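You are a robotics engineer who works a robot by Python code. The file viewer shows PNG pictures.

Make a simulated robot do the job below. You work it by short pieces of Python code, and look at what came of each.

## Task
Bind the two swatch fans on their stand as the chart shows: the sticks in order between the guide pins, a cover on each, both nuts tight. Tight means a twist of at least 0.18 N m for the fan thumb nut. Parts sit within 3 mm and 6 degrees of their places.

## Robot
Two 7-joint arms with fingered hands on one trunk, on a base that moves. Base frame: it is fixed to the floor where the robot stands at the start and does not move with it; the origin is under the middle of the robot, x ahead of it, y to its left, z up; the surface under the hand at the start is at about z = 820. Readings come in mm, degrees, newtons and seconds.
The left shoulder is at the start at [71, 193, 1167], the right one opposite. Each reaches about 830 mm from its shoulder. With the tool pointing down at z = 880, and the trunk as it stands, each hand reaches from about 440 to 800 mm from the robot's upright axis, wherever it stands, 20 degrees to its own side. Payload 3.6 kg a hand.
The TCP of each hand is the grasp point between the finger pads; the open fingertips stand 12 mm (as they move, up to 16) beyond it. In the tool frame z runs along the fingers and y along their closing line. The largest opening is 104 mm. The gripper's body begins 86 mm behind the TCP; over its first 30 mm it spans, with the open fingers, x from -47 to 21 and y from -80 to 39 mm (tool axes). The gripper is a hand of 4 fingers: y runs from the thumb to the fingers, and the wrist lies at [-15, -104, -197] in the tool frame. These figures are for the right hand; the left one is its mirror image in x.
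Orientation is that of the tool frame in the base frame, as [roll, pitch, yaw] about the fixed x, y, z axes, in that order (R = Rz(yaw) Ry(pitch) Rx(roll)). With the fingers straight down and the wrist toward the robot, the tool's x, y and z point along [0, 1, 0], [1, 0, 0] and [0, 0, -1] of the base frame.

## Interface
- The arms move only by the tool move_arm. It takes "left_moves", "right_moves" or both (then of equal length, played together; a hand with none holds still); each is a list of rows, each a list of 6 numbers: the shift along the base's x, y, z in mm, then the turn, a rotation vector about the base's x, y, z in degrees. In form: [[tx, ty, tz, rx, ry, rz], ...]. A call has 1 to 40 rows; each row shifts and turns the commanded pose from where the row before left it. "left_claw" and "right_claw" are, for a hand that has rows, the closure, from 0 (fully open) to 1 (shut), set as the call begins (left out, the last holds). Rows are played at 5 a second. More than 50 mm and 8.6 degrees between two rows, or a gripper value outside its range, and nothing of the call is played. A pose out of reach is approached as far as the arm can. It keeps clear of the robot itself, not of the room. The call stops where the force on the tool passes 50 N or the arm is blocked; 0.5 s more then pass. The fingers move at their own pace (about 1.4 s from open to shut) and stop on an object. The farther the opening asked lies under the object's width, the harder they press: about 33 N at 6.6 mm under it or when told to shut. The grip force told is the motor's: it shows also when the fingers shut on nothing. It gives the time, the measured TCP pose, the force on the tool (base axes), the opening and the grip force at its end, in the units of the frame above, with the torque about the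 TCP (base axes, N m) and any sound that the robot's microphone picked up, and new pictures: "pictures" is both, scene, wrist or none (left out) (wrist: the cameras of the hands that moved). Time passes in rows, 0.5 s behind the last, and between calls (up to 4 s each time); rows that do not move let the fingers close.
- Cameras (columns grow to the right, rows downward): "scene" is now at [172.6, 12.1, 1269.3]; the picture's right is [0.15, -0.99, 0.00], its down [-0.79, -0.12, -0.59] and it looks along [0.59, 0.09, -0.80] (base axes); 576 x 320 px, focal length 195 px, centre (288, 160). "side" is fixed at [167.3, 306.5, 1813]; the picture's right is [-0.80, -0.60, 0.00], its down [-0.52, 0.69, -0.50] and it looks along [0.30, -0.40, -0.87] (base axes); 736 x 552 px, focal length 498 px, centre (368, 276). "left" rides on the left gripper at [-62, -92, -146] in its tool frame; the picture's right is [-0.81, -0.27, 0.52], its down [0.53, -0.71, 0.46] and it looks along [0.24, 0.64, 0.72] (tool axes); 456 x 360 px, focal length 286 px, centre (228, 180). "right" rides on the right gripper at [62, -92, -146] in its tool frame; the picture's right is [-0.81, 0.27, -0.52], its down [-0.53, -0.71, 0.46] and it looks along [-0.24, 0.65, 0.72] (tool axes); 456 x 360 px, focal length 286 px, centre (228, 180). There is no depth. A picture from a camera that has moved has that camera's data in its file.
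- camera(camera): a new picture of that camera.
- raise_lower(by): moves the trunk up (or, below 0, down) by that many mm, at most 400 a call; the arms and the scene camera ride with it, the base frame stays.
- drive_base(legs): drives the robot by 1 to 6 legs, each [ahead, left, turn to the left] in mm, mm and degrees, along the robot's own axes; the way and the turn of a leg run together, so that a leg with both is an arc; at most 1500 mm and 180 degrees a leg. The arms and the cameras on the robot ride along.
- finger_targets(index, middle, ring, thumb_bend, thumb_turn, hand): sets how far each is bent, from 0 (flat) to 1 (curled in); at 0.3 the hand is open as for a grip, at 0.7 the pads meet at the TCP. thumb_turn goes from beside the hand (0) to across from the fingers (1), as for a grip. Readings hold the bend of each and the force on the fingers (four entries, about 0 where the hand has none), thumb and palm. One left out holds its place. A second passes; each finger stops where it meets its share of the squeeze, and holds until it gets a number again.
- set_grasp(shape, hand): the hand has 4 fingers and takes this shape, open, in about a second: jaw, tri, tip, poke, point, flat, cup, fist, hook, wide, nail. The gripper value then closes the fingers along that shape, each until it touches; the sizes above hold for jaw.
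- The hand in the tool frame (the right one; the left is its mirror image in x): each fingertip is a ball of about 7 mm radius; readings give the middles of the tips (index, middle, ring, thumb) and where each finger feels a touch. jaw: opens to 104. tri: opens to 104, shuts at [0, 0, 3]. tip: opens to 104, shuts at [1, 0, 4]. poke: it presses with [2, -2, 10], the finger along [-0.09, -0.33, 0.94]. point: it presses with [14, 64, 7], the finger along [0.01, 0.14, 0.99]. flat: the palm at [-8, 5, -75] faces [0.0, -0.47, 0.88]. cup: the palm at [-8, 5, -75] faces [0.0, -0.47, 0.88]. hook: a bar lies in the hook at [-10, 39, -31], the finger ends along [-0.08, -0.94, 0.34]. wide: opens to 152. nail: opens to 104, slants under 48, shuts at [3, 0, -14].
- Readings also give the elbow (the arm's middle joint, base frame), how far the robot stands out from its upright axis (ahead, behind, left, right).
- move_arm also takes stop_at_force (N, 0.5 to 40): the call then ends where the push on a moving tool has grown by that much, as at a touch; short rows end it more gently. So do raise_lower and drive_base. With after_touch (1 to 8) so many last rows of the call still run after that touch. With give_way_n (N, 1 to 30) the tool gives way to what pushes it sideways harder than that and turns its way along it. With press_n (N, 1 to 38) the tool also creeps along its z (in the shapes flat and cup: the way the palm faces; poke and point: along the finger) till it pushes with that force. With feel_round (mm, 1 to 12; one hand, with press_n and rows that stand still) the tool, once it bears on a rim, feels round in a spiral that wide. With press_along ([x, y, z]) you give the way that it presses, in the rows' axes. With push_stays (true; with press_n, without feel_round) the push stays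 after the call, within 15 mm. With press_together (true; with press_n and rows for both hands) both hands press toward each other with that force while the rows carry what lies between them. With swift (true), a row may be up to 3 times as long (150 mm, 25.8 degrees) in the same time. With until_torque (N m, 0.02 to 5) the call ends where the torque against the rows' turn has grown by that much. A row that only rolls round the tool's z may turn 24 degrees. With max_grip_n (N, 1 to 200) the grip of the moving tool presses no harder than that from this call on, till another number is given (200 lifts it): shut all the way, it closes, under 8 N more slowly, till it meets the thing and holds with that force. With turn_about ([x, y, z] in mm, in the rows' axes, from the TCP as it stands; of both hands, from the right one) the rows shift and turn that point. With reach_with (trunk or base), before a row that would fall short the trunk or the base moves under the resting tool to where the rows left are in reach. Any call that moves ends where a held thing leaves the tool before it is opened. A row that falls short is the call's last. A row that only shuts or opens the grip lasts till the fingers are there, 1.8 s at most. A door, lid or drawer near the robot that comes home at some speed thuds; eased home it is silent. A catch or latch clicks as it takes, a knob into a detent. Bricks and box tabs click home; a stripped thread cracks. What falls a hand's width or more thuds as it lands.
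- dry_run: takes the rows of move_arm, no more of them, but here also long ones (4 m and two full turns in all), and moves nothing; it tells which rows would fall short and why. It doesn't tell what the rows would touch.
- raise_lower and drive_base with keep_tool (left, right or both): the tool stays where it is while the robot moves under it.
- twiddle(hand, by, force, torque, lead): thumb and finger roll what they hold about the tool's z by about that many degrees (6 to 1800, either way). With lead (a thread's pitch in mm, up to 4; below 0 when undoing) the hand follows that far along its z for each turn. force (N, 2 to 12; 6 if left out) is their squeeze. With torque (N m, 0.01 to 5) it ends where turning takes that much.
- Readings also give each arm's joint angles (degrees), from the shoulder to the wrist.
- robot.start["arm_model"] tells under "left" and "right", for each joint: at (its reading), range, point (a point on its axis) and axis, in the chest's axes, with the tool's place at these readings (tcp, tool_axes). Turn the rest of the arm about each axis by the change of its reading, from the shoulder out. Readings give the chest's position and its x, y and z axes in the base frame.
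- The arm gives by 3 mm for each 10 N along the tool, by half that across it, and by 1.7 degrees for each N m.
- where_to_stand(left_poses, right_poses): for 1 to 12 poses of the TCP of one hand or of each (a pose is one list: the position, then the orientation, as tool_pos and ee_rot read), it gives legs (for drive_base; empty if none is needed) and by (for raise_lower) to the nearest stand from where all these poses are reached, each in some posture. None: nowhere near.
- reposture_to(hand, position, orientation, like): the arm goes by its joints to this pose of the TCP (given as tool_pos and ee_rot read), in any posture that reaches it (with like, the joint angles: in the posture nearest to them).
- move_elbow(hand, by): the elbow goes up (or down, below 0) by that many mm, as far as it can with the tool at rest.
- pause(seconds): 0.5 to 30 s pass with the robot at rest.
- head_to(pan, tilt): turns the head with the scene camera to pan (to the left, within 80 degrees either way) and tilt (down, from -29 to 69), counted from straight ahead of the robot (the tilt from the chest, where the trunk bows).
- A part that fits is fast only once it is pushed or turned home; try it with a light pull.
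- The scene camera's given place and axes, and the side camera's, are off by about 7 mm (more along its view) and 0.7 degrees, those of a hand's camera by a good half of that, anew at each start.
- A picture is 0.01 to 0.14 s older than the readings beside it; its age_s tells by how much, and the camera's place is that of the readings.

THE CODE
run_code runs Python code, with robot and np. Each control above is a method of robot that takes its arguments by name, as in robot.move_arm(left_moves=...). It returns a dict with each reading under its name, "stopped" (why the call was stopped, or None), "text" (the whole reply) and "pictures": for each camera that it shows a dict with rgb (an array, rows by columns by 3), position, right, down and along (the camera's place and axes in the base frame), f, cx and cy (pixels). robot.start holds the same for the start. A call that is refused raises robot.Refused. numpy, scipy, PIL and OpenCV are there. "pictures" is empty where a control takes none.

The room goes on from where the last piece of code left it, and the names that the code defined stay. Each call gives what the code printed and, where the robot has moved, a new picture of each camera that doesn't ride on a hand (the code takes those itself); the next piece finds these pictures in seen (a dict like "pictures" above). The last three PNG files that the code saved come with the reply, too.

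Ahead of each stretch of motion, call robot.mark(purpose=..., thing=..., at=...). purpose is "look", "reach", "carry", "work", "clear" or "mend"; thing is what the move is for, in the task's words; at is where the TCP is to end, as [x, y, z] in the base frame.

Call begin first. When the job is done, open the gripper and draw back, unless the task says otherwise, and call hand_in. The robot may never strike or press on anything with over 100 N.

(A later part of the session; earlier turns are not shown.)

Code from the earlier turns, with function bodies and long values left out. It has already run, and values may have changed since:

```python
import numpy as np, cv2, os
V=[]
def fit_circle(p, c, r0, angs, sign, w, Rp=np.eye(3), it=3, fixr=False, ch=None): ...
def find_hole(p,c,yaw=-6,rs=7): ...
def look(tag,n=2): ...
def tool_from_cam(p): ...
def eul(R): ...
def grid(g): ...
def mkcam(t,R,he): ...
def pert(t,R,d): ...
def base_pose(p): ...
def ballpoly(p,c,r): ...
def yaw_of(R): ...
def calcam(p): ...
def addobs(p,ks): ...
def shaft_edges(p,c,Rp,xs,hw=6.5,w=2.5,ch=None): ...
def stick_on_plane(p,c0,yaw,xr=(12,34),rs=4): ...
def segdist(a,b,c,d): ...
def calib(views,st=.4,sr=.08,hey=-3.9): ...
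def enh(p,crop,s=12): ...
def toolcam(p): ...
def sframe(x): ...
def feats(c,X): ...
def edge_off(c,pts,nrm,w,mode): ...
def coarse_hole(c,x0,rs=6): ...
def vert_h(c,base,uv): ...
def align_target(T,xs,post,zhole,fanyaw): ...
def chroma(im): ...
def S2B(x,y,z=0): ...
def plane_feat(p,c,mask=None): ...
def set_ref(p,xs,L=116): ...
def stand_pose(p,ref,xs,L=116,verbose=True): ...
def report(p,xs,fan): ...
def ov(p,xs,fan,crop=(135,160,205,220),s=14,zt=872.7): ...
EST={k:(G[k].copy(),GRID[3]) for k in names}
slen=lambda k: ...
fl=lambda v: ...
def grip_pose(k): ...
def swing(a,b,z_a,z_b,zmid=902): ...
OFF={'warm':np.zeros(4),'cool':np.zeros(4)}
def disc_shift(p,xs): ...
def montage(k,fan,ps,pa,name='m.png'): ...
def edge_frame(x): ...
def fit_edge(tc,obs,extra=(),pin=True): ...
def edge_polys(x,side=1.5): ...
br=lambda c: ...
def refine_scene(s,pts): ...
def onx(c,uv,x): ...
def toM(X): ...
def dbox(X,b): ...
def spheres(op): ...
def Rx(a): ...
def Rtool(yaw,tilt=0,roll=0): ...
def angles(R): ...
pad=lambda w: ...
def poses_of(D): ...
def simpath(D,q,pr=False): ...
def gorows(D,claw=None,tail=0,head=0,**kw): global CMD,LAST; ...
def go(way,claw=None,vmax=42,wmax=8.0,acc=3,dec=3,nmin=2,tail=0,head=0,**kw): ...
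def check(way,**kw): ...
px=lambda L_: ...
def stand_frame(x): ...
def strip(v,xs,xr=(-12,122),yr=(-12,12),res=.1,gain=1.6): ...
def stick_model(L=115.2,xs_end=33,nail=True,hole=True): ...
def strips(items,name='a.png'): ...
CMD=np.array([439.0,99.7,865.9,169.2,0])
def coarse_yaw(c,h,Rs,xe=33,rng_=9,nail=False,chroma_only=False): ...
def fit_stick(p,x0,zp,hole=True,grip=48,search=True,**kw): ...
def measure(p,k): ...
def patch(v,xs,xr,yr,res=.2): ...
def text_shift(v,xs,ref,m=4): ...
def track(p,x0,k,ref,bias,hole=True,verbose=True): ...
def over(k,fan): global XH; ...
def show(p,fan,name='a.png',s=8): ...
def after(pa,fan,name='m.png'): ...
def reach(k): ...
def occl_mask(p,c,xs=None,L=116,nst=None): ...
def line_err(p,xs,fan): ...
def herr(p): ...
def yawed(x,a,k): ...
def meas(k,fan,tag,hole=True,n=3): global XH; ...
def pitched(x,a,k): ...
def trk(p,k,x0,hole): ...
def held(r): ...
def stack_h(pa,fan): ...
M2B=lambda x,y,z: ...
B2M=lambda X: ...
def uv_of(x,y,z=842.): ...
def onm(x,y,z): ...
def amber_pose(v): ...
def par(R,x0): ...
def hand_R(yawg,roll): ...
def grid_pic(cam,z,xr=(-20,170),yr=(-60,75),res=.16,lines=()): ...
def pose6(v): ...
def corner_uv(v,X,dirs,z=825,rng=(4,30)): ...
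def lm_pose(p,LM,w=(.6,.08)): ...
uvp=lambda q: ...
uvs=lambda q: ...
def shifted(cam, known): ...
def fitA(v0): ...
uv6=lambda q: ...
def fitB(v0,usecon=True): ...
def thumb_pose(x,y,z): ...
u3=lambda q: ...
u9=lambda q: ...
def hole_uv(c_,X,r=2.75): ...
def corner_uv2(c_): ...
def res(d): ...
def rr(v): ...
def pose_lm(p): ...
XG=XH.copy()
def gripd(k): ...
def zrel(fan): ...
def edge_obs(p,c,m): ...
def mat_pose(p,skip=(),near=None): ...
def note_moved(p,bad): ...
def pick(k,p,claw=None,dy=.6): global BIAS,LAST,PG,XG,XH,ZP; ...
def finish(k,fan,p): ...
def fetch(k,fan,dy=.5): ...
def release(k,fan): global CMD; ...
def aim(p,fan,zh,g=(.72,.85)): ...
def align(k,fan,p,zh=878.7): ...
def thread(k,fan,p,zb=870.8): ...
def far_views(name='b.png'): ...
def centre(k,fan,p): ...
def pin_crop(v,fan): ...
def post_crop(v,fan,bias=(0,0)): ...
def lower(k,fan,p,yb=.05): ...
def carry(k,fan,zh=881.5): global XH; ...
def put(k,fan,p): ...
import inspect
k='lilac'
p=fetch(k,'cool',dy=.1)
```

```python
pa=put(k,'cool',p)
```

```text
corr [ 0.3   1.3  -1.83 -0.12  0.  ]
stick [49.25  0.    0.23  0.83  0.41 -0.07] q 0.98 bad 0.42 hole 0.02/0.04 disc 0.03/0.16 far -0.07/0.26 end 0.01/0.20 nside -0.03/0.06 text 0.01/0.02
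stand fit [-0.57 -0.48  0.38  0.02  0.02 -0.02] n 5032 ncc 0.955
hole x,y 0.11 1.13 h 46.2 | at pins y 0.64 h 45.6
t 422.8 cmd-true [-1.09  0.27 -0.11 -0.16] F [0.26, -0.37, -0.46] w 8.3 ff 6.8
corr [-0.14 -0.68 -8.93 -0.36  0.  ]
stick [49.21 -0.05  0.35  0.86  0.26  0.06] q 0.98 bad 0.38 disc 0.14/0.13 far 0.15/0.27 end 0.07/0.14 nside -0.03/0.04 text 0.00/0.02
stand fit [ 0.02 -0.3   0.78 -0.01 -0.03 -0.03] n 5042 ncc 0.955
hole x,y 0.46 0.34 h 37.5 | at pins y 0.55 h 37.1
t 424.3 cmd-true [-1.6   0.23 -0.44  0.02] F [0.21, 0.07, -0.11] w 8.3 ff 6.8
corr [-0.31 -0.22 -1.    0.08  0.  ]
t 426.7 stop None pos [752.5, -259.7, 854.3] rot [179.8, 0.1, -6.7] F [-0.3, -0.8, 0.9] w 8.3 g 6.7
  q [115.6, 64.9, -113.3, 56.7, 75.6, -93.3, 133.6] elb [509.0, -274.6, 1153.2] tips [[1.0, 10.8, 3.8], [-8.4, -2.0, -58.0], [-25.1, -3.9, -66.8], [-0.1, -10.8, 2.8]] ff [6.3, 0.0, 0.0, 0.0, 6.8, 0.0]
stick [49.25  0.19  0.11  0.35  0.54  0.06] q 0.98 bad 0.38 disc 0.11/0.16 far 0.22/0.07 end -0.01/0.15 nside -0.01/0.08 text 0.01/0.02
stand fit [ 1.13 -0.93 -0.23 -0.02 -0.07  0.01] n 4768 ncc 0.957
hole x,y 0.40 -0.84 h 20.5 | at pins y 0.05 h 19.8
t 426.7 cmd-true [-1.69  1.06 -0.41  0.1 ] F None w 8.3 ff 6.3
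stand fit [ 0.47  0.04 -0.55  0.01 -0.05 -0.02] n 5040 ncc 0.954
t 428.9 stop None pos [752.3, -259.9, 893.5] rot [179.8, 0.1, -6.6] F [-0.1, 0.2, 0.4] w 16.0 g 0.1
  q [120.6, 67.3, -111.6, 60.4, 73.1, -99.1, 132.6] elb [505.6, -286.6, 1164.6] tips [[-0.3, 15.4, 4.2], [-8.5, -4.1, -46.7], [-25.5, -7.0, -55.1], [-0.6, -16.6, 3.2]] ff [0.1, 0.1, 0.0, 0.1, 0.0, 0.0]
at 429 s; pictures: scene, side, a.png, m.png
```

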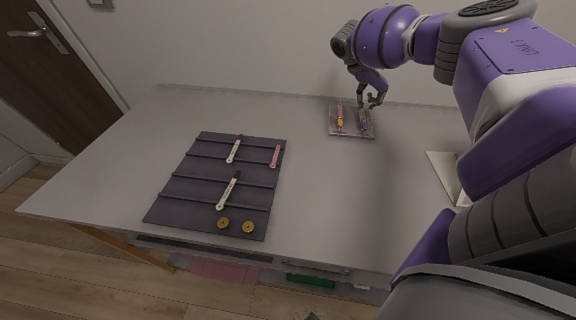

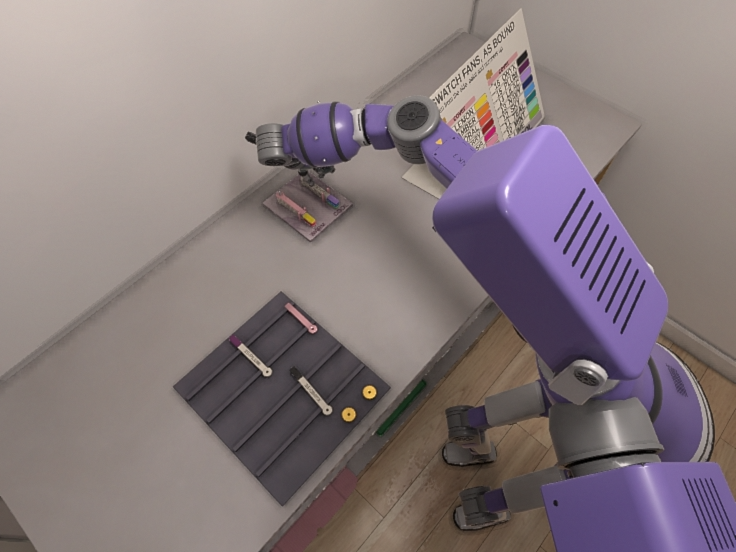

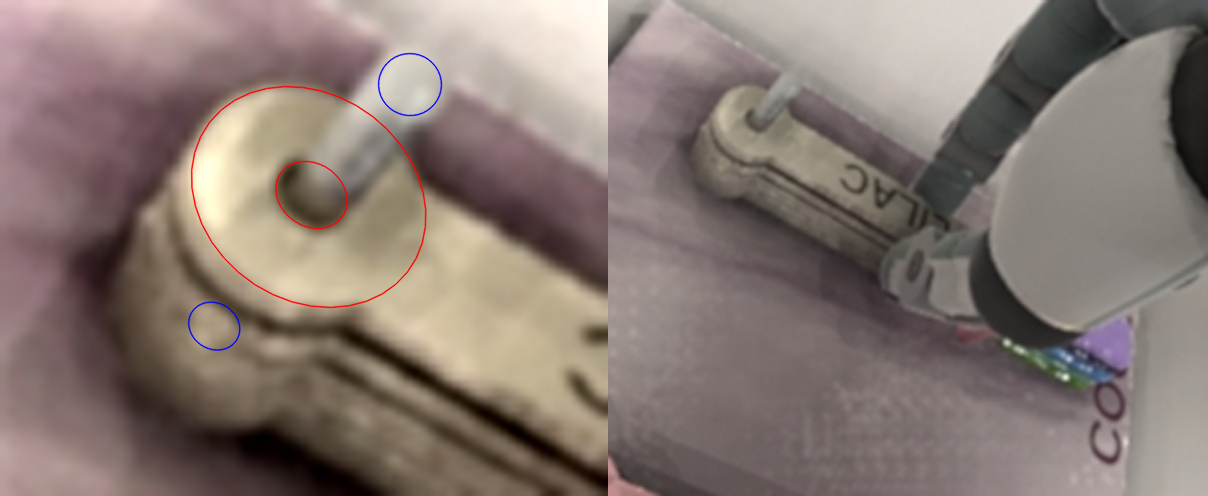

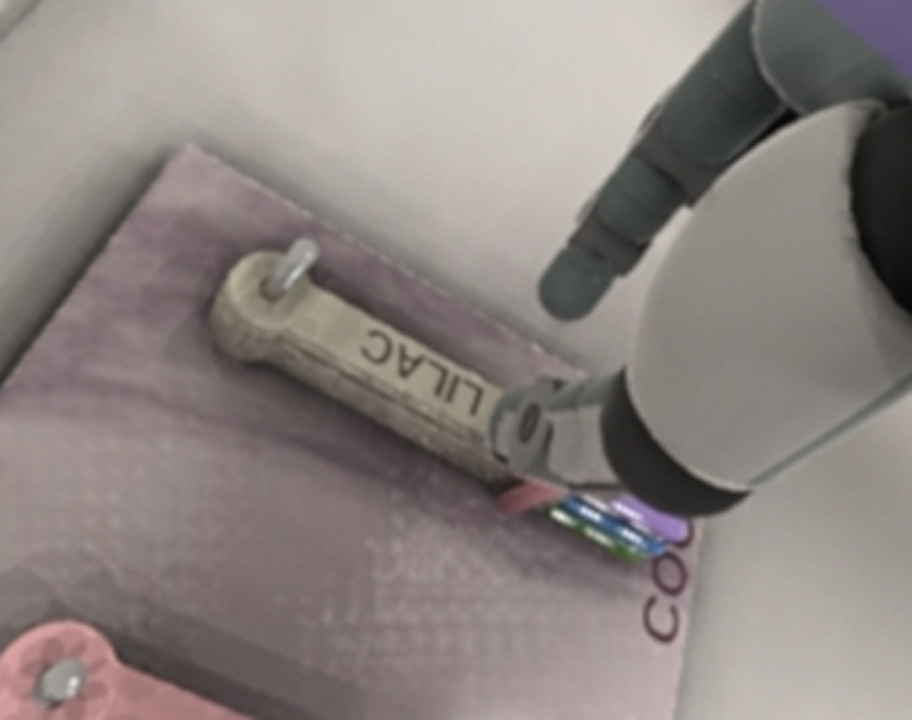

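```python
k='plum'; p=fetch(k,'cool',dy=.3)
```

```text
t 434.5 stop None pos [587.6, 157.9, 863.1] rot [179.9, -0.1, 174.3] F [-0.6, 0.1, 0.4] w 16.0 g 0.2
  q [125.3, 51.5, -119.8, 91.4, 98.8, -28.7, -6.9] elb [520.5, -202.6, 1175.7] tips [[-0.3, 15.4, 4.2], [-8.5, -4.1, -46.7], [-25.5, -7.0, -55.1], [-0.6, -16.6, 3.2]] ff [0.0, 0.1, 0.0, 0.0, 0.0, 0.1]
mat fit [-0.11 -0.7  -0.35 -0.01 -0.02  0.01] n 0 ['left'] off: {}
plum hole off [-0.23 -0.26] r 9.31 e 0.06 dyaw -0.11
corr [ -0.84   0.92 -22.23  -0.19   0.  ]
mat fit [-0.09 -0.49 -0.13  0.01 -0.01  0.  ] n 0 ['left'] off: {}
pinch error [-0.37 -0.12  0.28]
t 437.2 grip w 7.4 ff [7.0, 0.0, 0.1, 0.0, 7.0, 0.1] touch [[1.0, 5.0, 4.0], None, None, [-0.5, -7.2, 2.7]] F [-0.1, -0.11, -0.18]
mat fit [-0.1  -0.57 -0.21  0.   -0.01  0.01] n 0 ['left'] off: {}
stick [48.9  -3.7   0.97  2.2   0.    0.22] hole -0.03/0.04 disc 0.15/0.05 far 0.07/0.03 end -0.71/0.13 nside 0.07/0.19
ZP 0.91 by readings 1.05
XG [48.9  -3.7   0.97  2.2   0.    0.22]
t 443.6 stop None pos [752.8, -263.8, 882.8] rot [179.4, 0.2, -5.7] F [-0.2, -0.4, 0.2] w 4.1 g 7.5
  q [123.8, 67.3, -117.2, 61.0, 75.0, -96.9, 132.5] elb [505.7, -286.9, 1160.1] tips [[0.9, 9.1, 4.9], [-8.3, -2.1, -59.2], [-25.7, -4.0, -66.9], [0.5, -13.2, 3.3]] ff [7.1, 0.0, 0.0, 0.1, 7.1, 0.0]
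stick [49.93 -2.05  0.21  0.13  0.89 -0.17] q 0.97 bad 0.51 hole 0.01/0.05 disc -0.15/0.15 far -0.20/0.15 end -0.16/0.12 nside 0.04/0.35 text -0.03/0.08
stand fit [ 0.24  0.73 -0.38  0.   -0.03 -0.  ] n 4948 ncc 0.956
hole x,y 0.20 -0.08 h 48.5 | at pins y -0.16 h 47.5
t 443.6 cmd-true [-0.23  0.37 -0.38 -0.23] F [0.26, 0.27, -0.54] w 4.1 ff 7.1
at 444 s; pictures: scene, side, a.png
```

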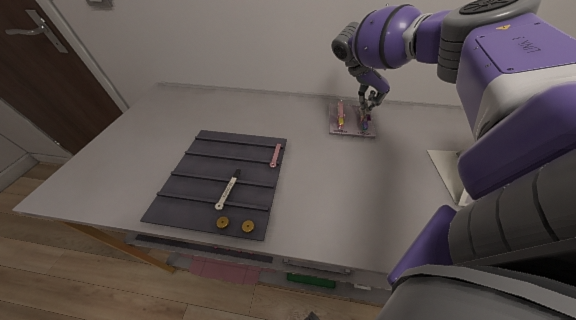

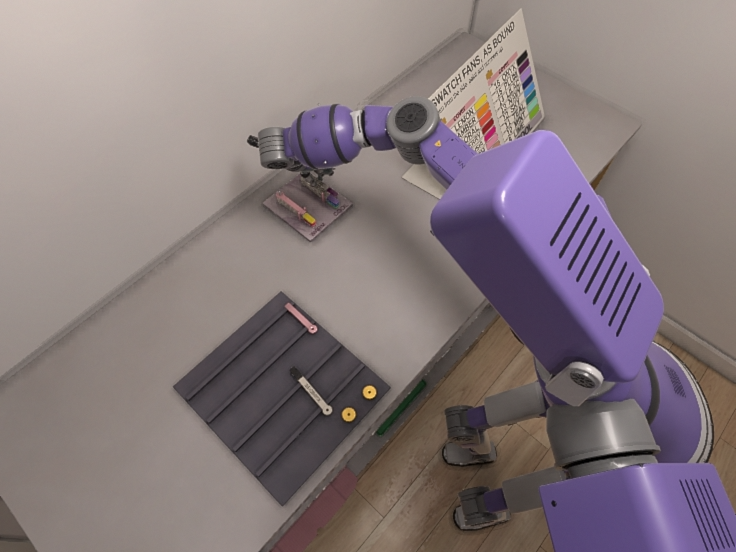

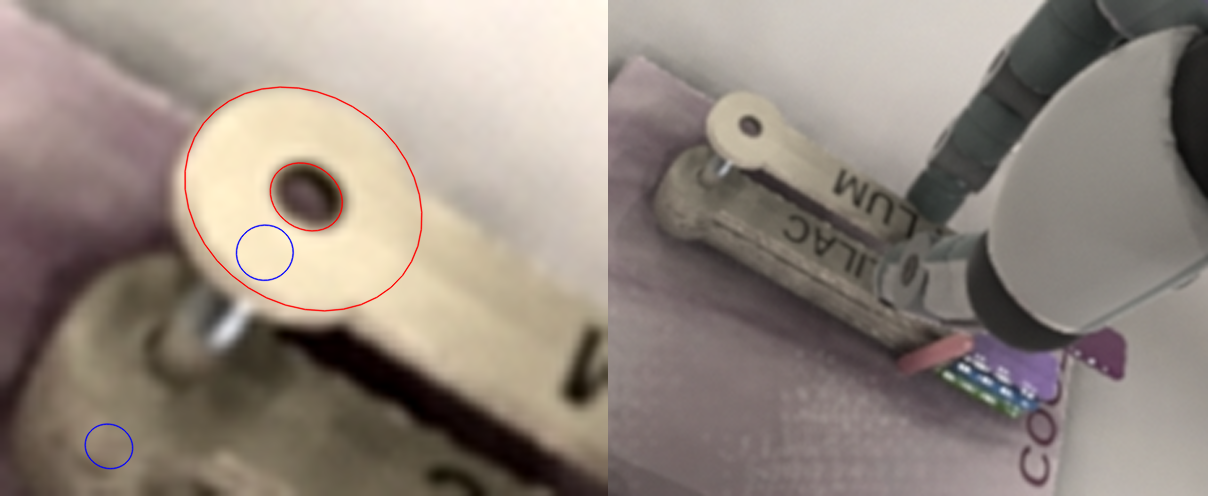

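```python
pa=put(k,'cool',p)
```

```text
corr [-0.14  0.13 -3.34 -0.06  0.  ]
stick [49.92 -2.17  0.09  0.29  1.01 -0.11] q 0.98 bad 0.42 hole -0.00/0.05 disc -0.09/0.13 far -0.15/0.11 end -0.09/0.10 nside 0.12/0.33 text -0.03/0.10
stand fit [ 0.28 -0.2   0.64 -0.   -0.   -0.02] n 4962 ncc 0.960
hole x,y 0.45 -0.82 h 45.4 | at pins y -0.80 h 44.2
t 444.7 cmd-true [-0.56  1.19 -0.45 -0.06] F [0.1, -0.32, -0.7] w 4.1 ff 7.2
corr [-0.27  0.72 -7.46  0.02  0.  ]
stick [49.96 -3.1  -0.51  1.27  1.68 -0.04] q 0.98 bad 0.37 disc -0.12/0.16 far -0.02/0.35 end -0.11/0.11 nside 0.13/0.18 text 0.01/0.01
stand fit [ 1.43 -0.55  0.53  0.   -0.02 -0.04] n 4968 ncc 0.957
hole x,y 0.77 0.68 h 38.1 | at pins y -0.62 h 36.1
t 446.2 cmd-true [-1.14  1.57 -0.12 -0.05] F [0.1, 0.35, -0.43] w 4.1 ff 7.1
corr [-0.52  0.24 -1.82 -0.4   0.  ]
stick [49.91 -2.97  0.02  1.17  1.05 -0.04] q 0.98 bad 0.40 disc -0.12/0.18 far 0.02/0.10 end 0.03/0.12 nside 0.09/0.08 text 0.00/0.02
stand fit [ 0.5  -0.25  0.32 -0.02 -0.01 -0.04] n 5003 ncc 0.953
hole x,y 0.50 1.19 h 36.3 | at pins y 0.74 h 35.1
t 447.1 cmd-true [-1.54  0.68 -0.58  0.08] F [0.02, -0.18, -0.06] w 4.1 ff 7.3
corr [-0.39 -0.5  -0.78 -0.2   0.  ]
stick [49.66 -3.85  0.04  2.3   1.04 -0.04] q 0.98 bad 0.46 disc -0.13/0.20 far 0.04/0.10 end -0.04/0.18 nside 0.13/0.20 text 0.00/0.02
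stand fit [ 0.43 -0.24  0.41 -0.02 -0.03 -0.06] n 4998 ncc 0.954
hole x,y 0.28 2.05 h 36.3 | at pins y 0.03 h 35.1
t 448.0 cmd-true [-1.93  0.24 -1.44 -0.16] F [0.22, 0.19, -0.02] w 4.1 ff 7.2
corr [-0.25 -0.39 -1.   -0.25  0.  ]
t 450.1 stop None pos [752.4, -263.0, 857.8] rot [179.8, 0.1, -7.1] F [0.4, 0.0, 1.5] w 4.1 g 6.8
  q [119.5, 65.8, -116.4, 58.4, 76.6, -94.1, 133.9] elb [507.3, -279.2, 1154.4] tips [[0.9, 9.1, 4.9], [-8.3, -2.1, -59.2], [-25.7, -4.0, -66.9], [-0.3, -11.7, 3.2]] ff [7.2, 0.0, 0.0, 0.1, 7.4, 0.0]
stick [50.17 -3.57 -0.62  1.88  1.79 -0.  ] q 0.98 bad 0.37 disc -0.06/0.16 far 0.09/0.04 end -0.12/0.23 nside 0.07/0.15 text 0.00/0.01
stand fit [-0.51 -0.31  0.9   0.    0.02  0.06] n 4917 ncc 0.954
hole x,y -0.14 0.64 h 25.3 | at pins y -0.10 h 23.1
t 450.1 cmd-true [-1.15  0.5  -1.56  0.12] F None w 4.1 ff 7.2
stand fit [-0.68 -0.1  -0.3  -0.01  0.04  0.02] n 4982 ncc 0.956
t 452.3 stop None pos [752.4, -262.6, 893.7] rot [179.9, 0.1, -7.0] F [-0.1, 1.0, -0.3] w 16.3 g 0.0
  q [124.4, 67.3, -116.5, 60.9, 75.1, -98.5, 132.9] elb [505.1, -288.6, 1169.5] tips [[-0.2, 14.9, 3.8], [-8.4, -3.1, -47.5], [-24.8, -7.1, -55.0], [-0.2, -16.9, 3.5]] ff [0.1, 0.0, 0.1, 0.1, 0.0, 0.1]
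at 452 s; pictures: scene, side, a.png, m.png
```

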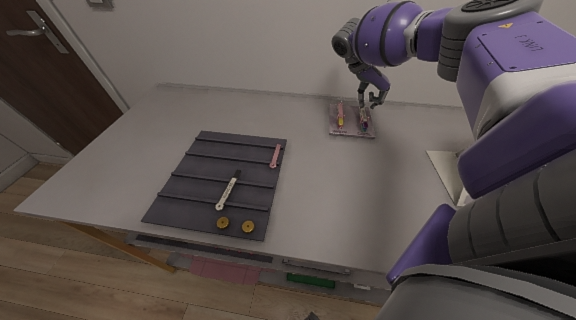

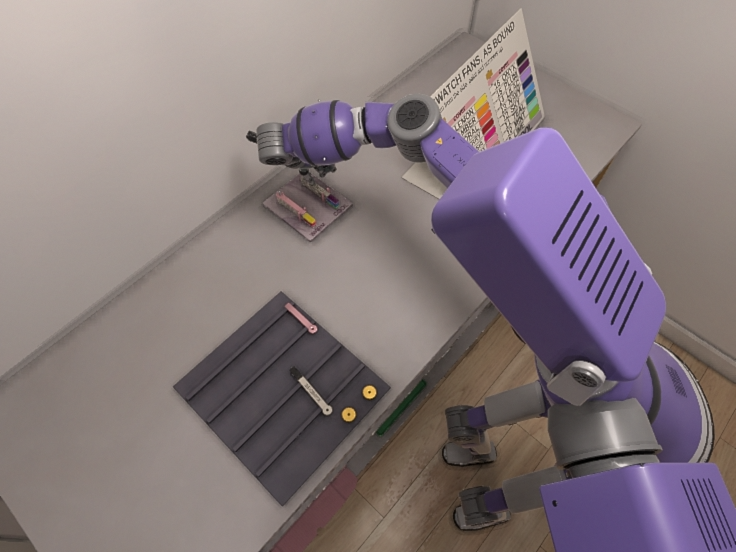

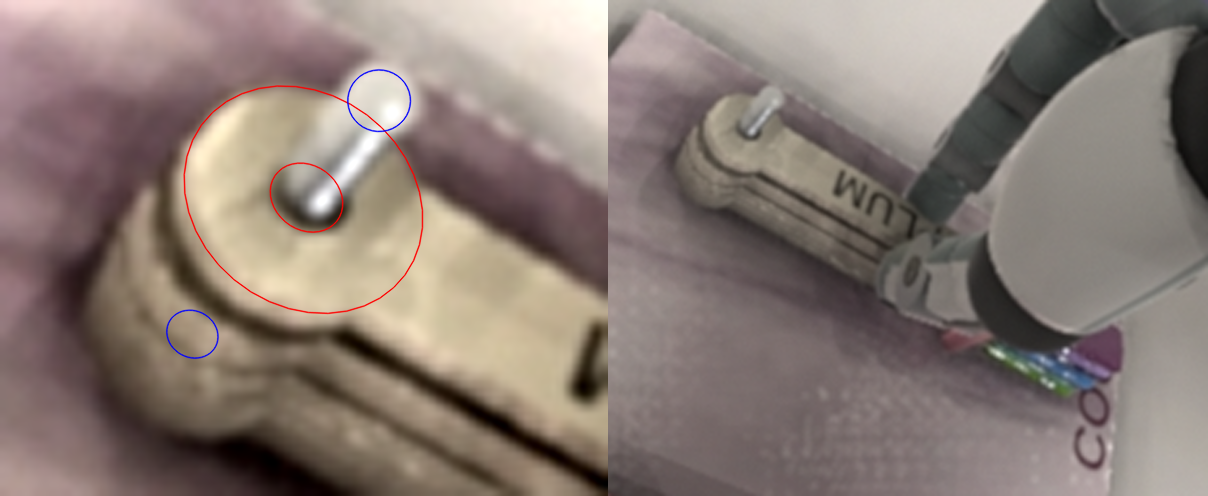

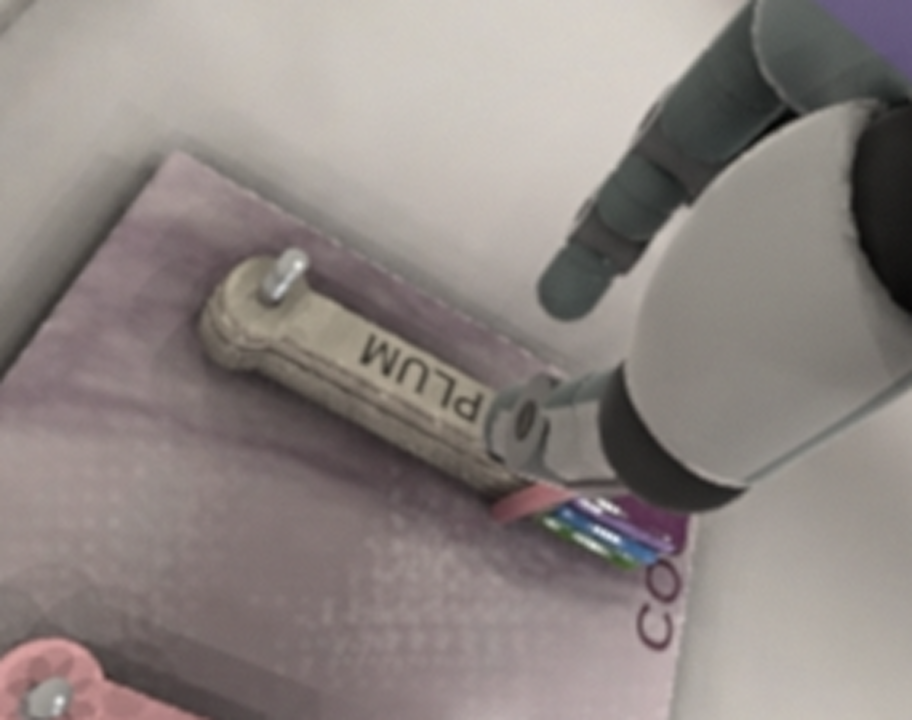

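```python
k='onyx'; print(EST[k]); p=reach(k); print(EST[k], grip_pose(k))
from PIL import Image
Image.fromarray(np.clip(p['rgb'],0,255).astype(np.uint8)).resize((912,720),Image.BICUBIC).save('a.png')
```

```text
(array([391.39, 150.27, 839.95]), np.float64(-11.935103621251471))
t 457.7 stop None pos [440.3, 138.7, 864.3] rot [179.9, 0.3, 167.9] F [-0.5, 0.1, -0.2] w 16.2 g 0.1
  q [129.1, 53.0, -124.1, 125.9, 44.4, -40.6, 60.1] elb [520.9, -213.9, 1185.3] tips [[-0.2, 14.9, 3.8], [-8.4, -3.1, -47.5], [-24.8, -7.1, -55.0], [-0.2, -16.9, 3.5]] ff [0.0, 0.0, 0.0, 0.0, 0.0, 0.0]
mat fit [-0.08 -0.68 -0.34 -0.01 -0.03  0.02] n 0 ['left', 'near'] off: {}
onyx hole off [-0.03 -0.02] r 9.29 e 0.05 dyaw -0.51
(array([391.36, 150.25, 839.95]), np.float64(-12.444537553953515)) (array([438.88, 139.56, 841.15]), np.float64(167.55546244604648))
at 458 s; pictures: scene, side, a.png
```

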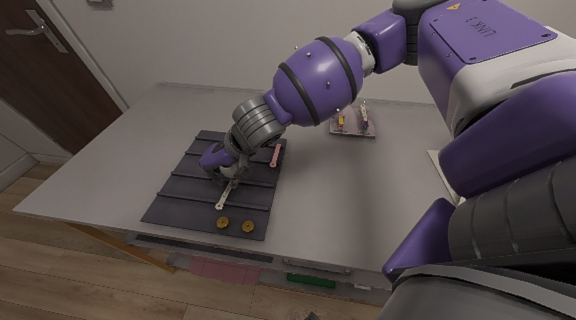

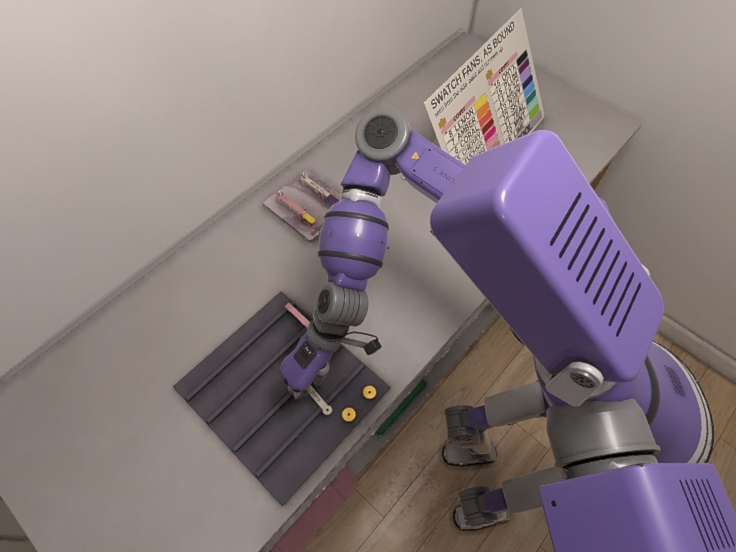

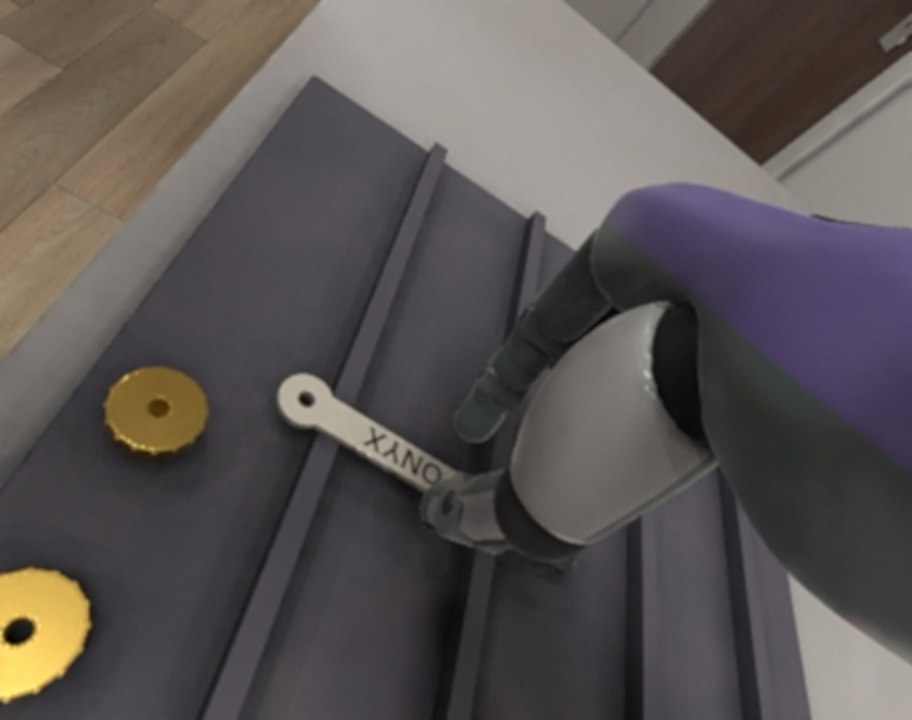

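```python
PN1=look('nuts1',8); mat_pose(PN1,[k])
q=pick(k,p,dy=.4); print('XG',XG)
PN2=q
p=carry(k,'cool'); show(p,'cool')
```

```text
mat fit [-0.08 -0.68 -0.34 -0.01 -0.03  0.02] n 0 ['left', 'near'] off: {}
corr [ -1.4    1.72 -23.07  -0.45   0.  ]
mat fit [-0.12 -0.42 -0.02  0.01 -0.01 -0.01] n 0 ['left', 'near'] off: {}
pinch error [ 1.06 -0.7   0.67]
t 460.4 grip w 8.7 ff [6.4, 0.1, 0.0, 0.0, 6.4, 0.0] touch [[1.0, 6.1, 4.0], None, None, [0.3, -4.7, 3.1]] F [-0.34, -0.09, 0.11]
mat fit [ 0.   -0.52 -0.16  0.01 -0.02  0.01] n 0 ['left', 'near'] off: {}
stick [47.73 -0.43  0.69  1.99  0.    0.05] hole -0.02/0.07 disc 0.19/0.07 far -0.10/0.05 end -1.01/0.13 nside -0.09/0.31
ZP 0.61 by readings 0.77
XG [47.73 -0.43  0.69  1.99  0.    0.05]
t 466.8 stop None pos [754.8, -259.9, 882.1] rot [179.8, 0.0, -6.0] F [0.5, 0.4, -0.2] w 7.7 g 7.0
  q [121.6, 66.3, -116.2, 59.2, 75.3, -96.1, 132.5] elb [504.6, -278.8, 1165.2] tips [[1.6, 10.1, 3.8], [-8.1, -2.2, -58.2], [-25.1, -4.7, -65.4], [-0.1, -11.0, 3.0]] ff [6.3, 0.1, 0.0, 0.1, 6.3, 0.0]
stick [47.7   0.26  0.3   0.71  0.42 -0.12] q 0.96 bad 0.48 hole -0.01/0.06 disc -0.01/0.23 far -0.26/0.09 end -0.12/0.10 nside 0.42/0.04 text 0.04/0.06
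stand fit [-0.04 -1.16  0.34 -0.02 -0.04 -0.09] n 5028 ncc 0.972
hole x,y -0.28 -0.72 h 48.2 | at pins y -1.15 h 47.5
t 466.8 cmd-true [-0.67  1.59 -0.2   0.15] F [-0.06, 0.24, -0.63] w 7.7 ff 6.3
at 467 s; pictures: scene, side, a.png
```

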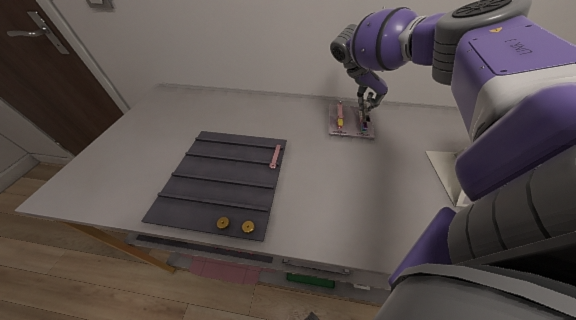

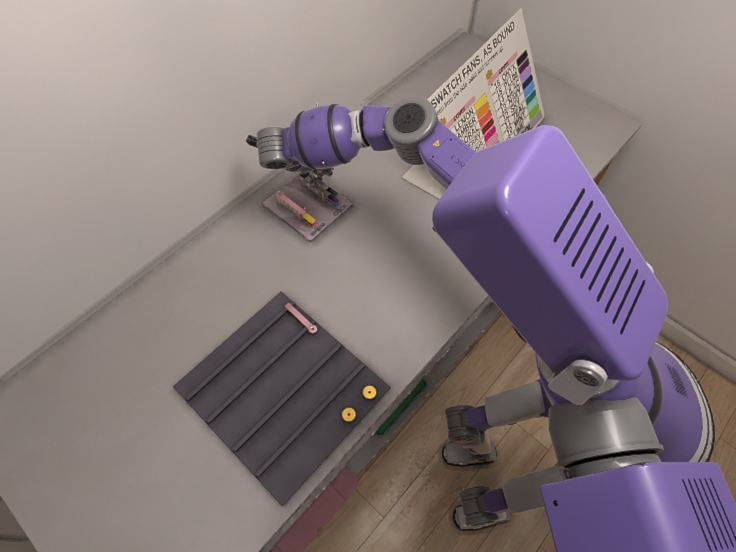

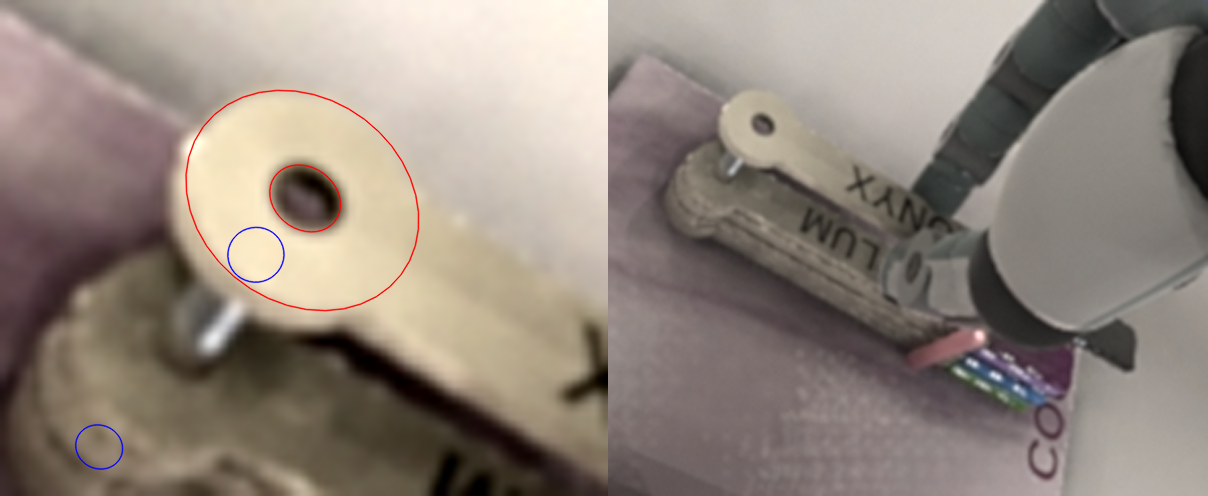

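```python
pa=put(k,'cool',p)
```

```text
corr [ 0.28  0.81 -2.99 -0.32  0.  ]
stick [47.14 -3.98  0.11  5.11  0.64  0.01] q 0.96 bad 0.38 hole -0.04/0.04 disc 0.07/0.12 far -0.12/0.16 end -0.05/0.08 nside 0.37/0.04 text 0.03/0.05
stand fit [ 0.62 -0.02  0.14 -0.01 -0.04 -0.04] n 5038 ncc 0.959
hole x,y 0.44 4.21 h 45.8 | at pins y -2.11 h 44.9
t 467.9 cmd-true [-1.71  1.84 -0.68 -0.17] F [0.05, 0.23, 0.18] w 8.4 ff 6.6
corr [-0.44 -0.21 -1.12 -4.72  0.  ]
stick [47.42 -1.78  0.3   2.52  0.4  -0.07] q 0.96 bad 0.43 hole -0.03/0.05 disc 0.02/0.18 far -0.19/0.16 end -0.01/0.11 nside 0.51/0.09 text 0.05/0.05
stand fit [-0.76 -0.47  0.83 -0.01  0.02 -0.02] n 5000 ncc 0.948
hole x,y -0.54 -1.23 h 44.5 | at pins y 2.20 h 43.8
t 469.2 cmd-true [-1.01  0.86 -0.58 -0.21] F [0.24, -0.14, 0.15] w 8.3 ff 6.4
corr [ 0.28 -0.8  -7.17  2.56  0.  ]
Traceback (most recent call last):
  File "code169", line 1, in <module>
    pa=put(k,'cool',p)
  File "code159", line 8, in put
    p=thread(k,fan,p,870.8+np.clip(XH[4]-.5,0,1.5)*1.2); show(p,fan)
  File "code141", line 13, in thread
    a=aim(p,fan,zh-1.0); b=aim(p,fan,zb); print('corr',b-CMD); assert np.abs(a-CMD).max()<2.5
                                                                      ^^^^^^^^^^^^^^^^^^^^^^^
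AssertionError
at 469 s; pictures: scene, side, a.png
```

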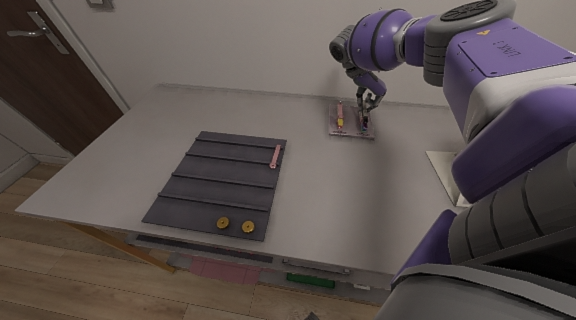

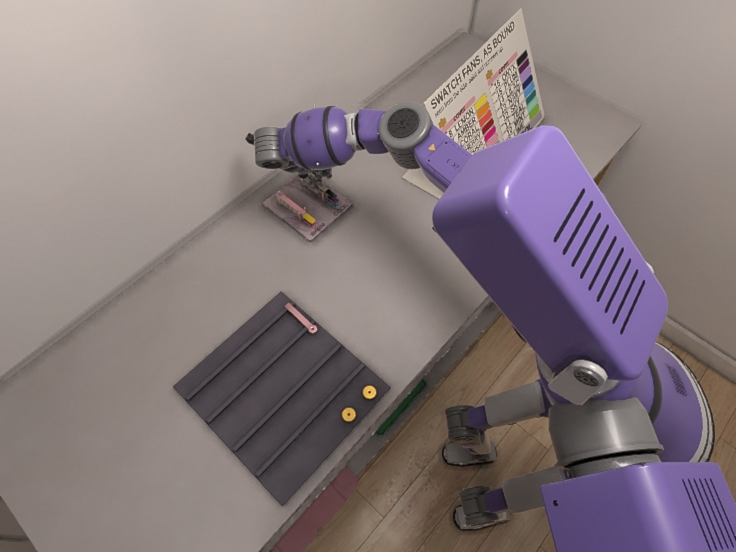

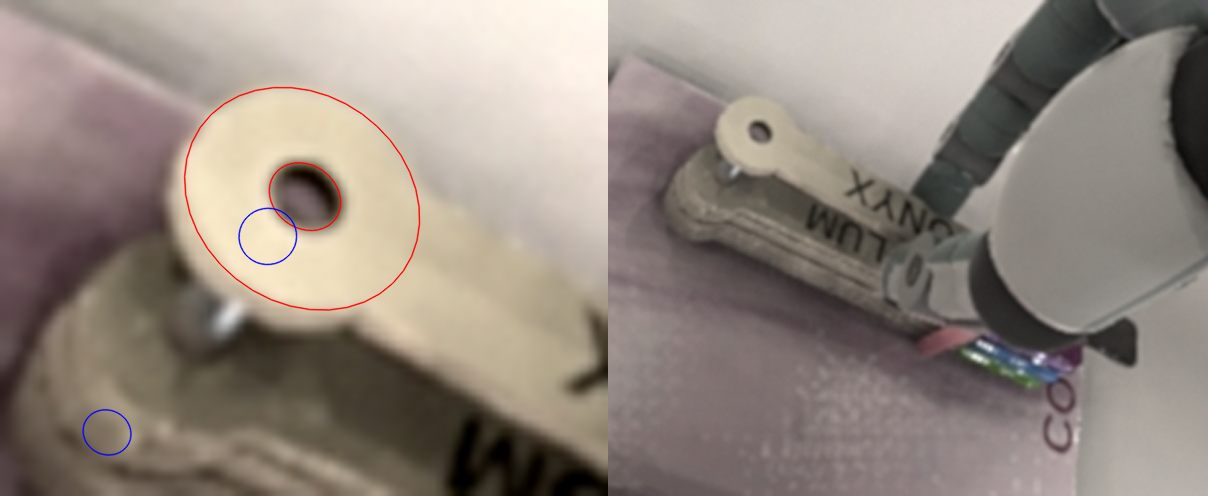

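```python
p=V.get('on_onyx',p) if False else p
print([kk for kk in V.keys() if 'onyx' in kk], CMD)
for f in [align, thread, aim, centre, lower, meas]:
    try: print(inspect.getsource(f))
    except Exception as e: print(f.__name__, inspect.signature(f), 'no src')
```

```text
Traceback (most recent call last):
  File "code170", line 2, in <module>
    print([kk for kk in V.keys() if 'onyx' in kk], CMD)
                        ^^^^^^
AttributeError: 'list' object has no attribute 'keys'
at 469 s; pictures: none, as the robot has not moved
```

```python
p=meas(k,'cool','align'); show(p,'cool')
p=align(k,'cool',p,878.4); show(p,'cool')
```

```text
stick [47.42 -1.76  0.32  2.48  0.38 -0.05] q 0.96 bad 0.42 hole -0.03/0.04 disc 0.03/0.17 far -0.15/0.15 end -0.04/0.11 nside 0.48/0.09 text 0.05/0.05
stand fit [-0.78 -0.5   0.85 -0.    0.02 -0.04] n 5000 ncc 0.947
hole x,y -0.56 -1.30 h 44.5 | at pins y 2.19 h 43.8
t 469.2 cmd-true [-0.99  0.89 -0.6  -0.2 ] F [0.24, -0.14, 0.15] w 8.3 ff 6.4
corr [ 0.3  -0.77  0.43  2.61  0.  ]
stick [47.41 -1.76  0.33  2.5   0.37 -0.06] q 0.97 bad 0.35 hole -0.03/0.04 disc 0.00/0.16 far -0.13/0.14 end -0.04/0.10 nside 0.51/0.05 text 0.05/0.05
stand fit [ 1.16 -0.62  0.2  -0.02 -0.   -0.06] n 5014 ncc 0.958
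hole x,y -0.30 -0.18 h 44.3 | at pins y 0.01 h 43.6
t 470.3 cmd-true [-0.82  1.05  0.04 -0.03] F [-0.26, 0.17, -0.26] w 8.3 ff 6.4
at 470 s; pictures: scene, side, a.png
```

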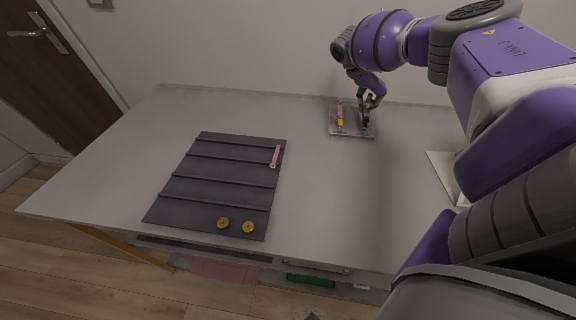

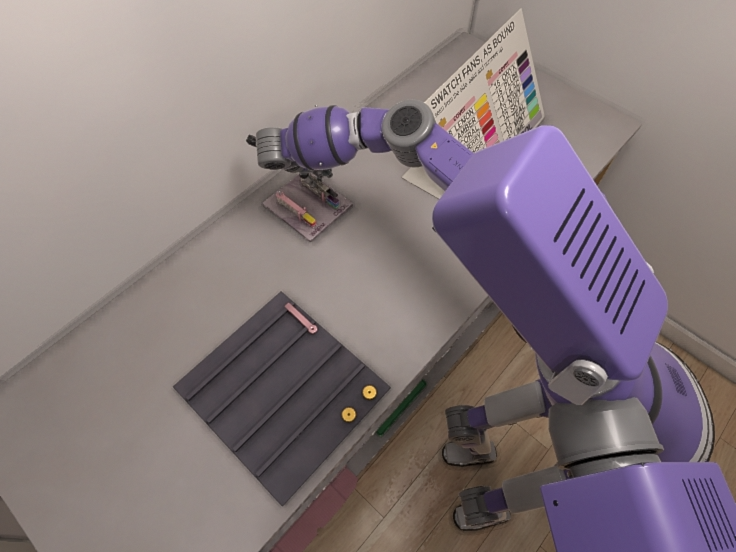

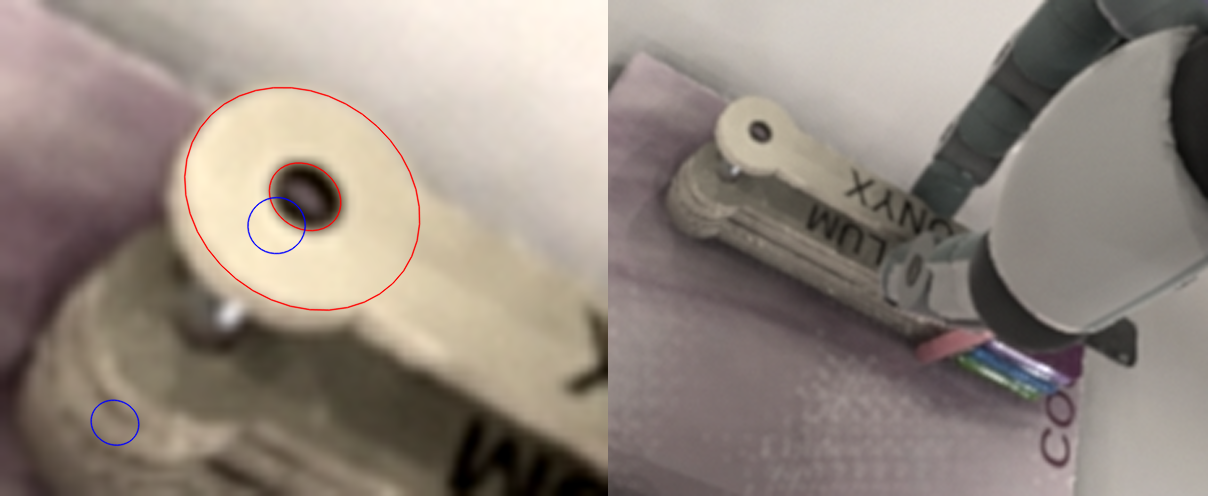

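```python
pa=put(k,'cool',p)
```

```text
corr [ 0.22  0.03 -6.95  0.14  0.  ]
stick [47.44 -1.09 -0.82  1.71  1.76  0.03] q 0.98 bad 0.38 disc -0.02/0.28 far 0.19/0.34 end -0.04/0.09 nside 0.11/0.12 text 0.01/0.00
stand fit [-0.23  0.16  0.78  0.01  0.01 -0.05] n 5020 ncc 0.951
hole x,y 0.36 -0.25 h 39.4 | at pins y 1.12 h 36.9
t 471.6 cmd-true [-1.29  0.65 -0.95  0.2 ] F [0.57, -0.28, -0.53] w 8.3 ff 6.4
corr [-0.28 -0.47 -2.    0.4   0.  ]
stick [47.52 -1.3   0.29  1.86  0.4  -0.05] q 0.98 bad 0.30 disc -0.02/0.18 far -0.07/0.21 end -0.01/0.11 nside 0.10/0.11 text 0.01/0.00
stand fit [-0.27 -0.45  0.5   0.    0.03 -0.02] n 5019 ncc 0.955
hole x,y -0.06 -0.44 h 36.0 | at pins y -0.01 h 35.3
t 472.5 cmd-true [-1.    0.99 -0.6   0.04] F [0.24, 0.43, -0.27] w 8.3 ff 6.4
corr [ 0.05  0.13 -1.    0.16  0.  ]
t 474.3 stop None pos [755.5, -260.6, 860.6] rot [179.8, -0.2, -7.8] F [-0.1, 0.2, -0.1] w 8.3 g 6.9
  q [119.2, 64.1, -118.4, 55.8, 78.5, -93.1, 133.9] elb [511.7, -273.2, 1158.7] tips [[1.0, 10.3, 4.1], [-8.1, -2.2, -58.2], [-25.1, -4.7, -65.4], [0.2, -11.7, 3.4]] ff [6.4, 0.0, 0.1, 0.0, 6.3, 0.0]
stick [47.51 -1.16  0.29  1.57  0.4  -0.03] q 0.98 bad 0.37 disc -0.04/0.21 far -0.04/0.10 end -0.03/0.14 nside 0.12/0.62 text 0.01/0.01
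stand fit [ 0.15 -0.53  0.57  0.01 -0.02  0.01] n 4935 ncc 0.957
hole x,y 0.02 -0.57 h 27.4 | at pins y 0.24 h 26.6
t 474.3 cmd-true [-1.05  1.19 -0.78  0.19] F None w 8.3 ff 6.4
stand fit [-1.03  0.64 -0.08  0.01  0.03  0.01] n 5002 ncc 0.944
t 476.3 stop None pos [756.9, -263.1, 893.7] rot [179.8, -0.2, -7.8] F [0.4, 0.1, -0.4] w 17.4 g 0.1
  q [123.6, 66.1, -117.1, 58.6, 76.1, -97.8, 132.9] elb [506.8, -280.8, 1171.1] tips [[0.0, 15.8, 3.9], [-9.5, -4.1, -47.6], [-25.2, -7.1, -54.6], [-0.4, -17.3, 3.3]] ff [0.0, 0.0, 0.0, 0.0, 0.0, 0.0]
at 476 s; pictures: scene, side, a.png, m.png
```

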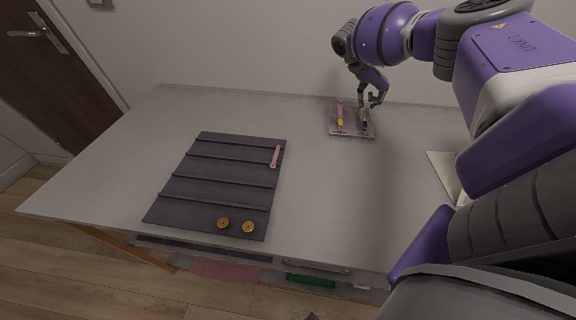

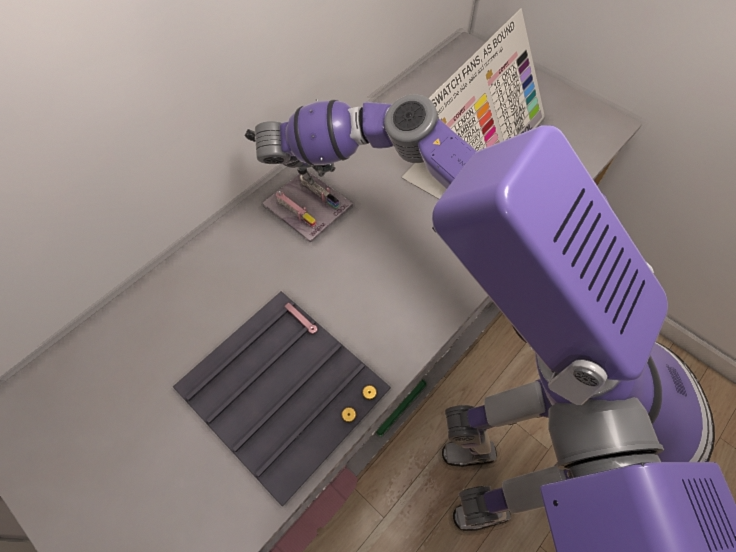

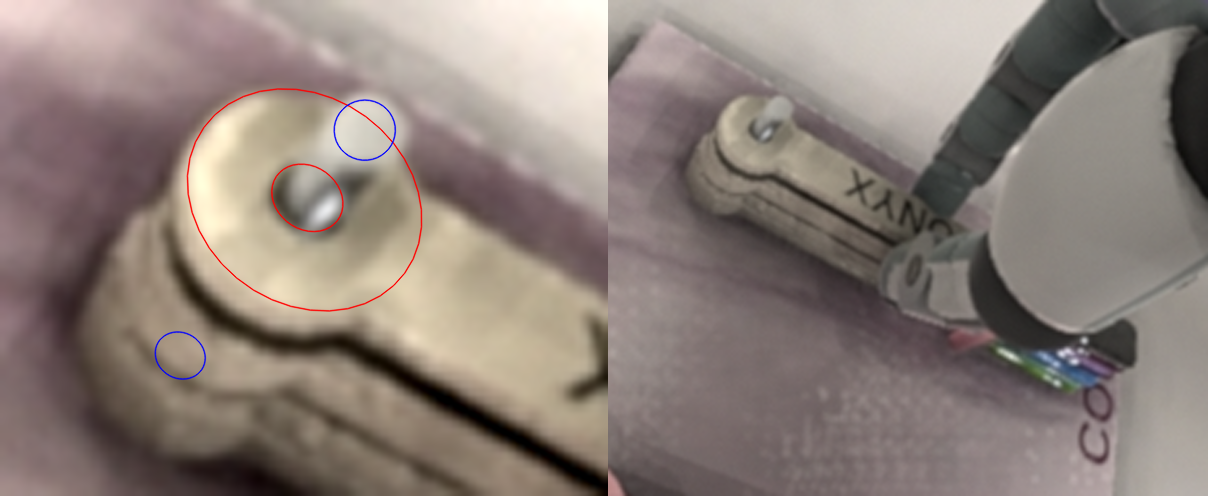

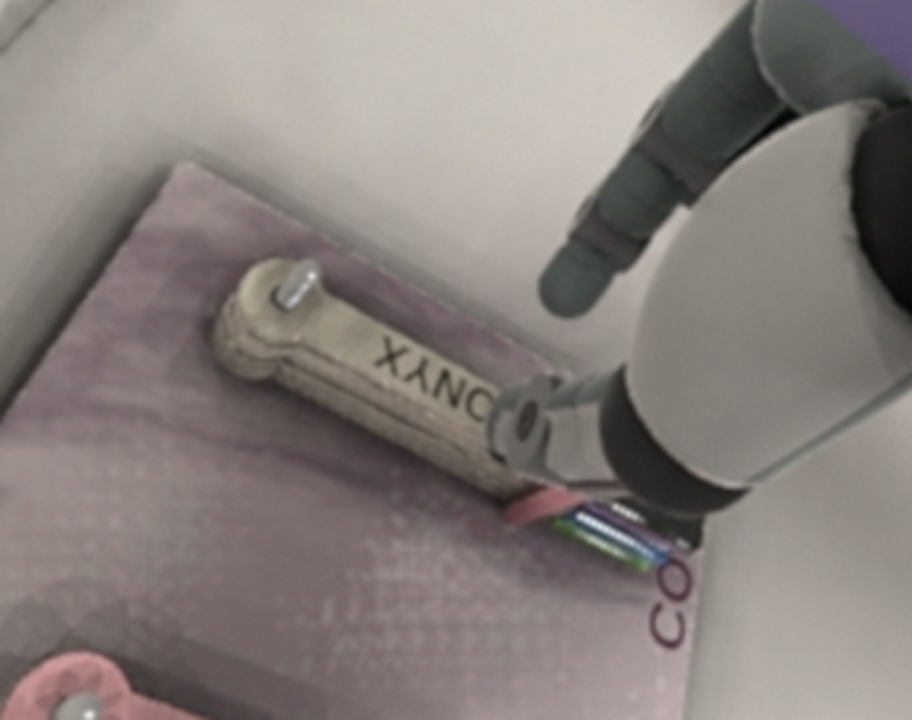

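```python
k='cover2'; print(EST[k]); p=reach(k); print(EST[k], grip_pose(k))
Image.fromarray(np.clip(p['rgb'],0,255).astype(np.uint8)).resize((912,720),Image.BICUBIC).save('a.png')
```

```text
(array([524.82,  34.07, 839.95]), np.float64(-5.9351036212514705))
t 482.2 stop None pos [565.1, 28.9, 863.4] rot [179.7, 0.2, 173.8] F [0.1, 0.3, 0.5] w 17.4 g 0.0
  q [126.2, 76.6, -119.4, 110.8, 90.8, -32.2, -10.9] elb [484.4, -332.1, 1165.2] tips [[0.0, 15.8, 3.9], [-9.5, -4.1, -47.6], [-25.2, -7.1, -54.6], [-0.4, -17.3, 3.3]] ff [0.0, 0.0, 0.0, 0.0, 0.0, 0.0]
mat fit [-0.1  -0.6  -0.25  0.    0.    0.  ] n 0 [] off: {}
cover2 hole off [ 1.12 -0.14] r 9.31 e 0.07 dyaw -2.00
(array([525.93,  33.94, 839.95]), np.float64(-7.932698301564386)) (array([566.22,  28.12, 841.15]), np.float64(172.0673016984356))
at 482 s; pictures: scene, side, a.png
```

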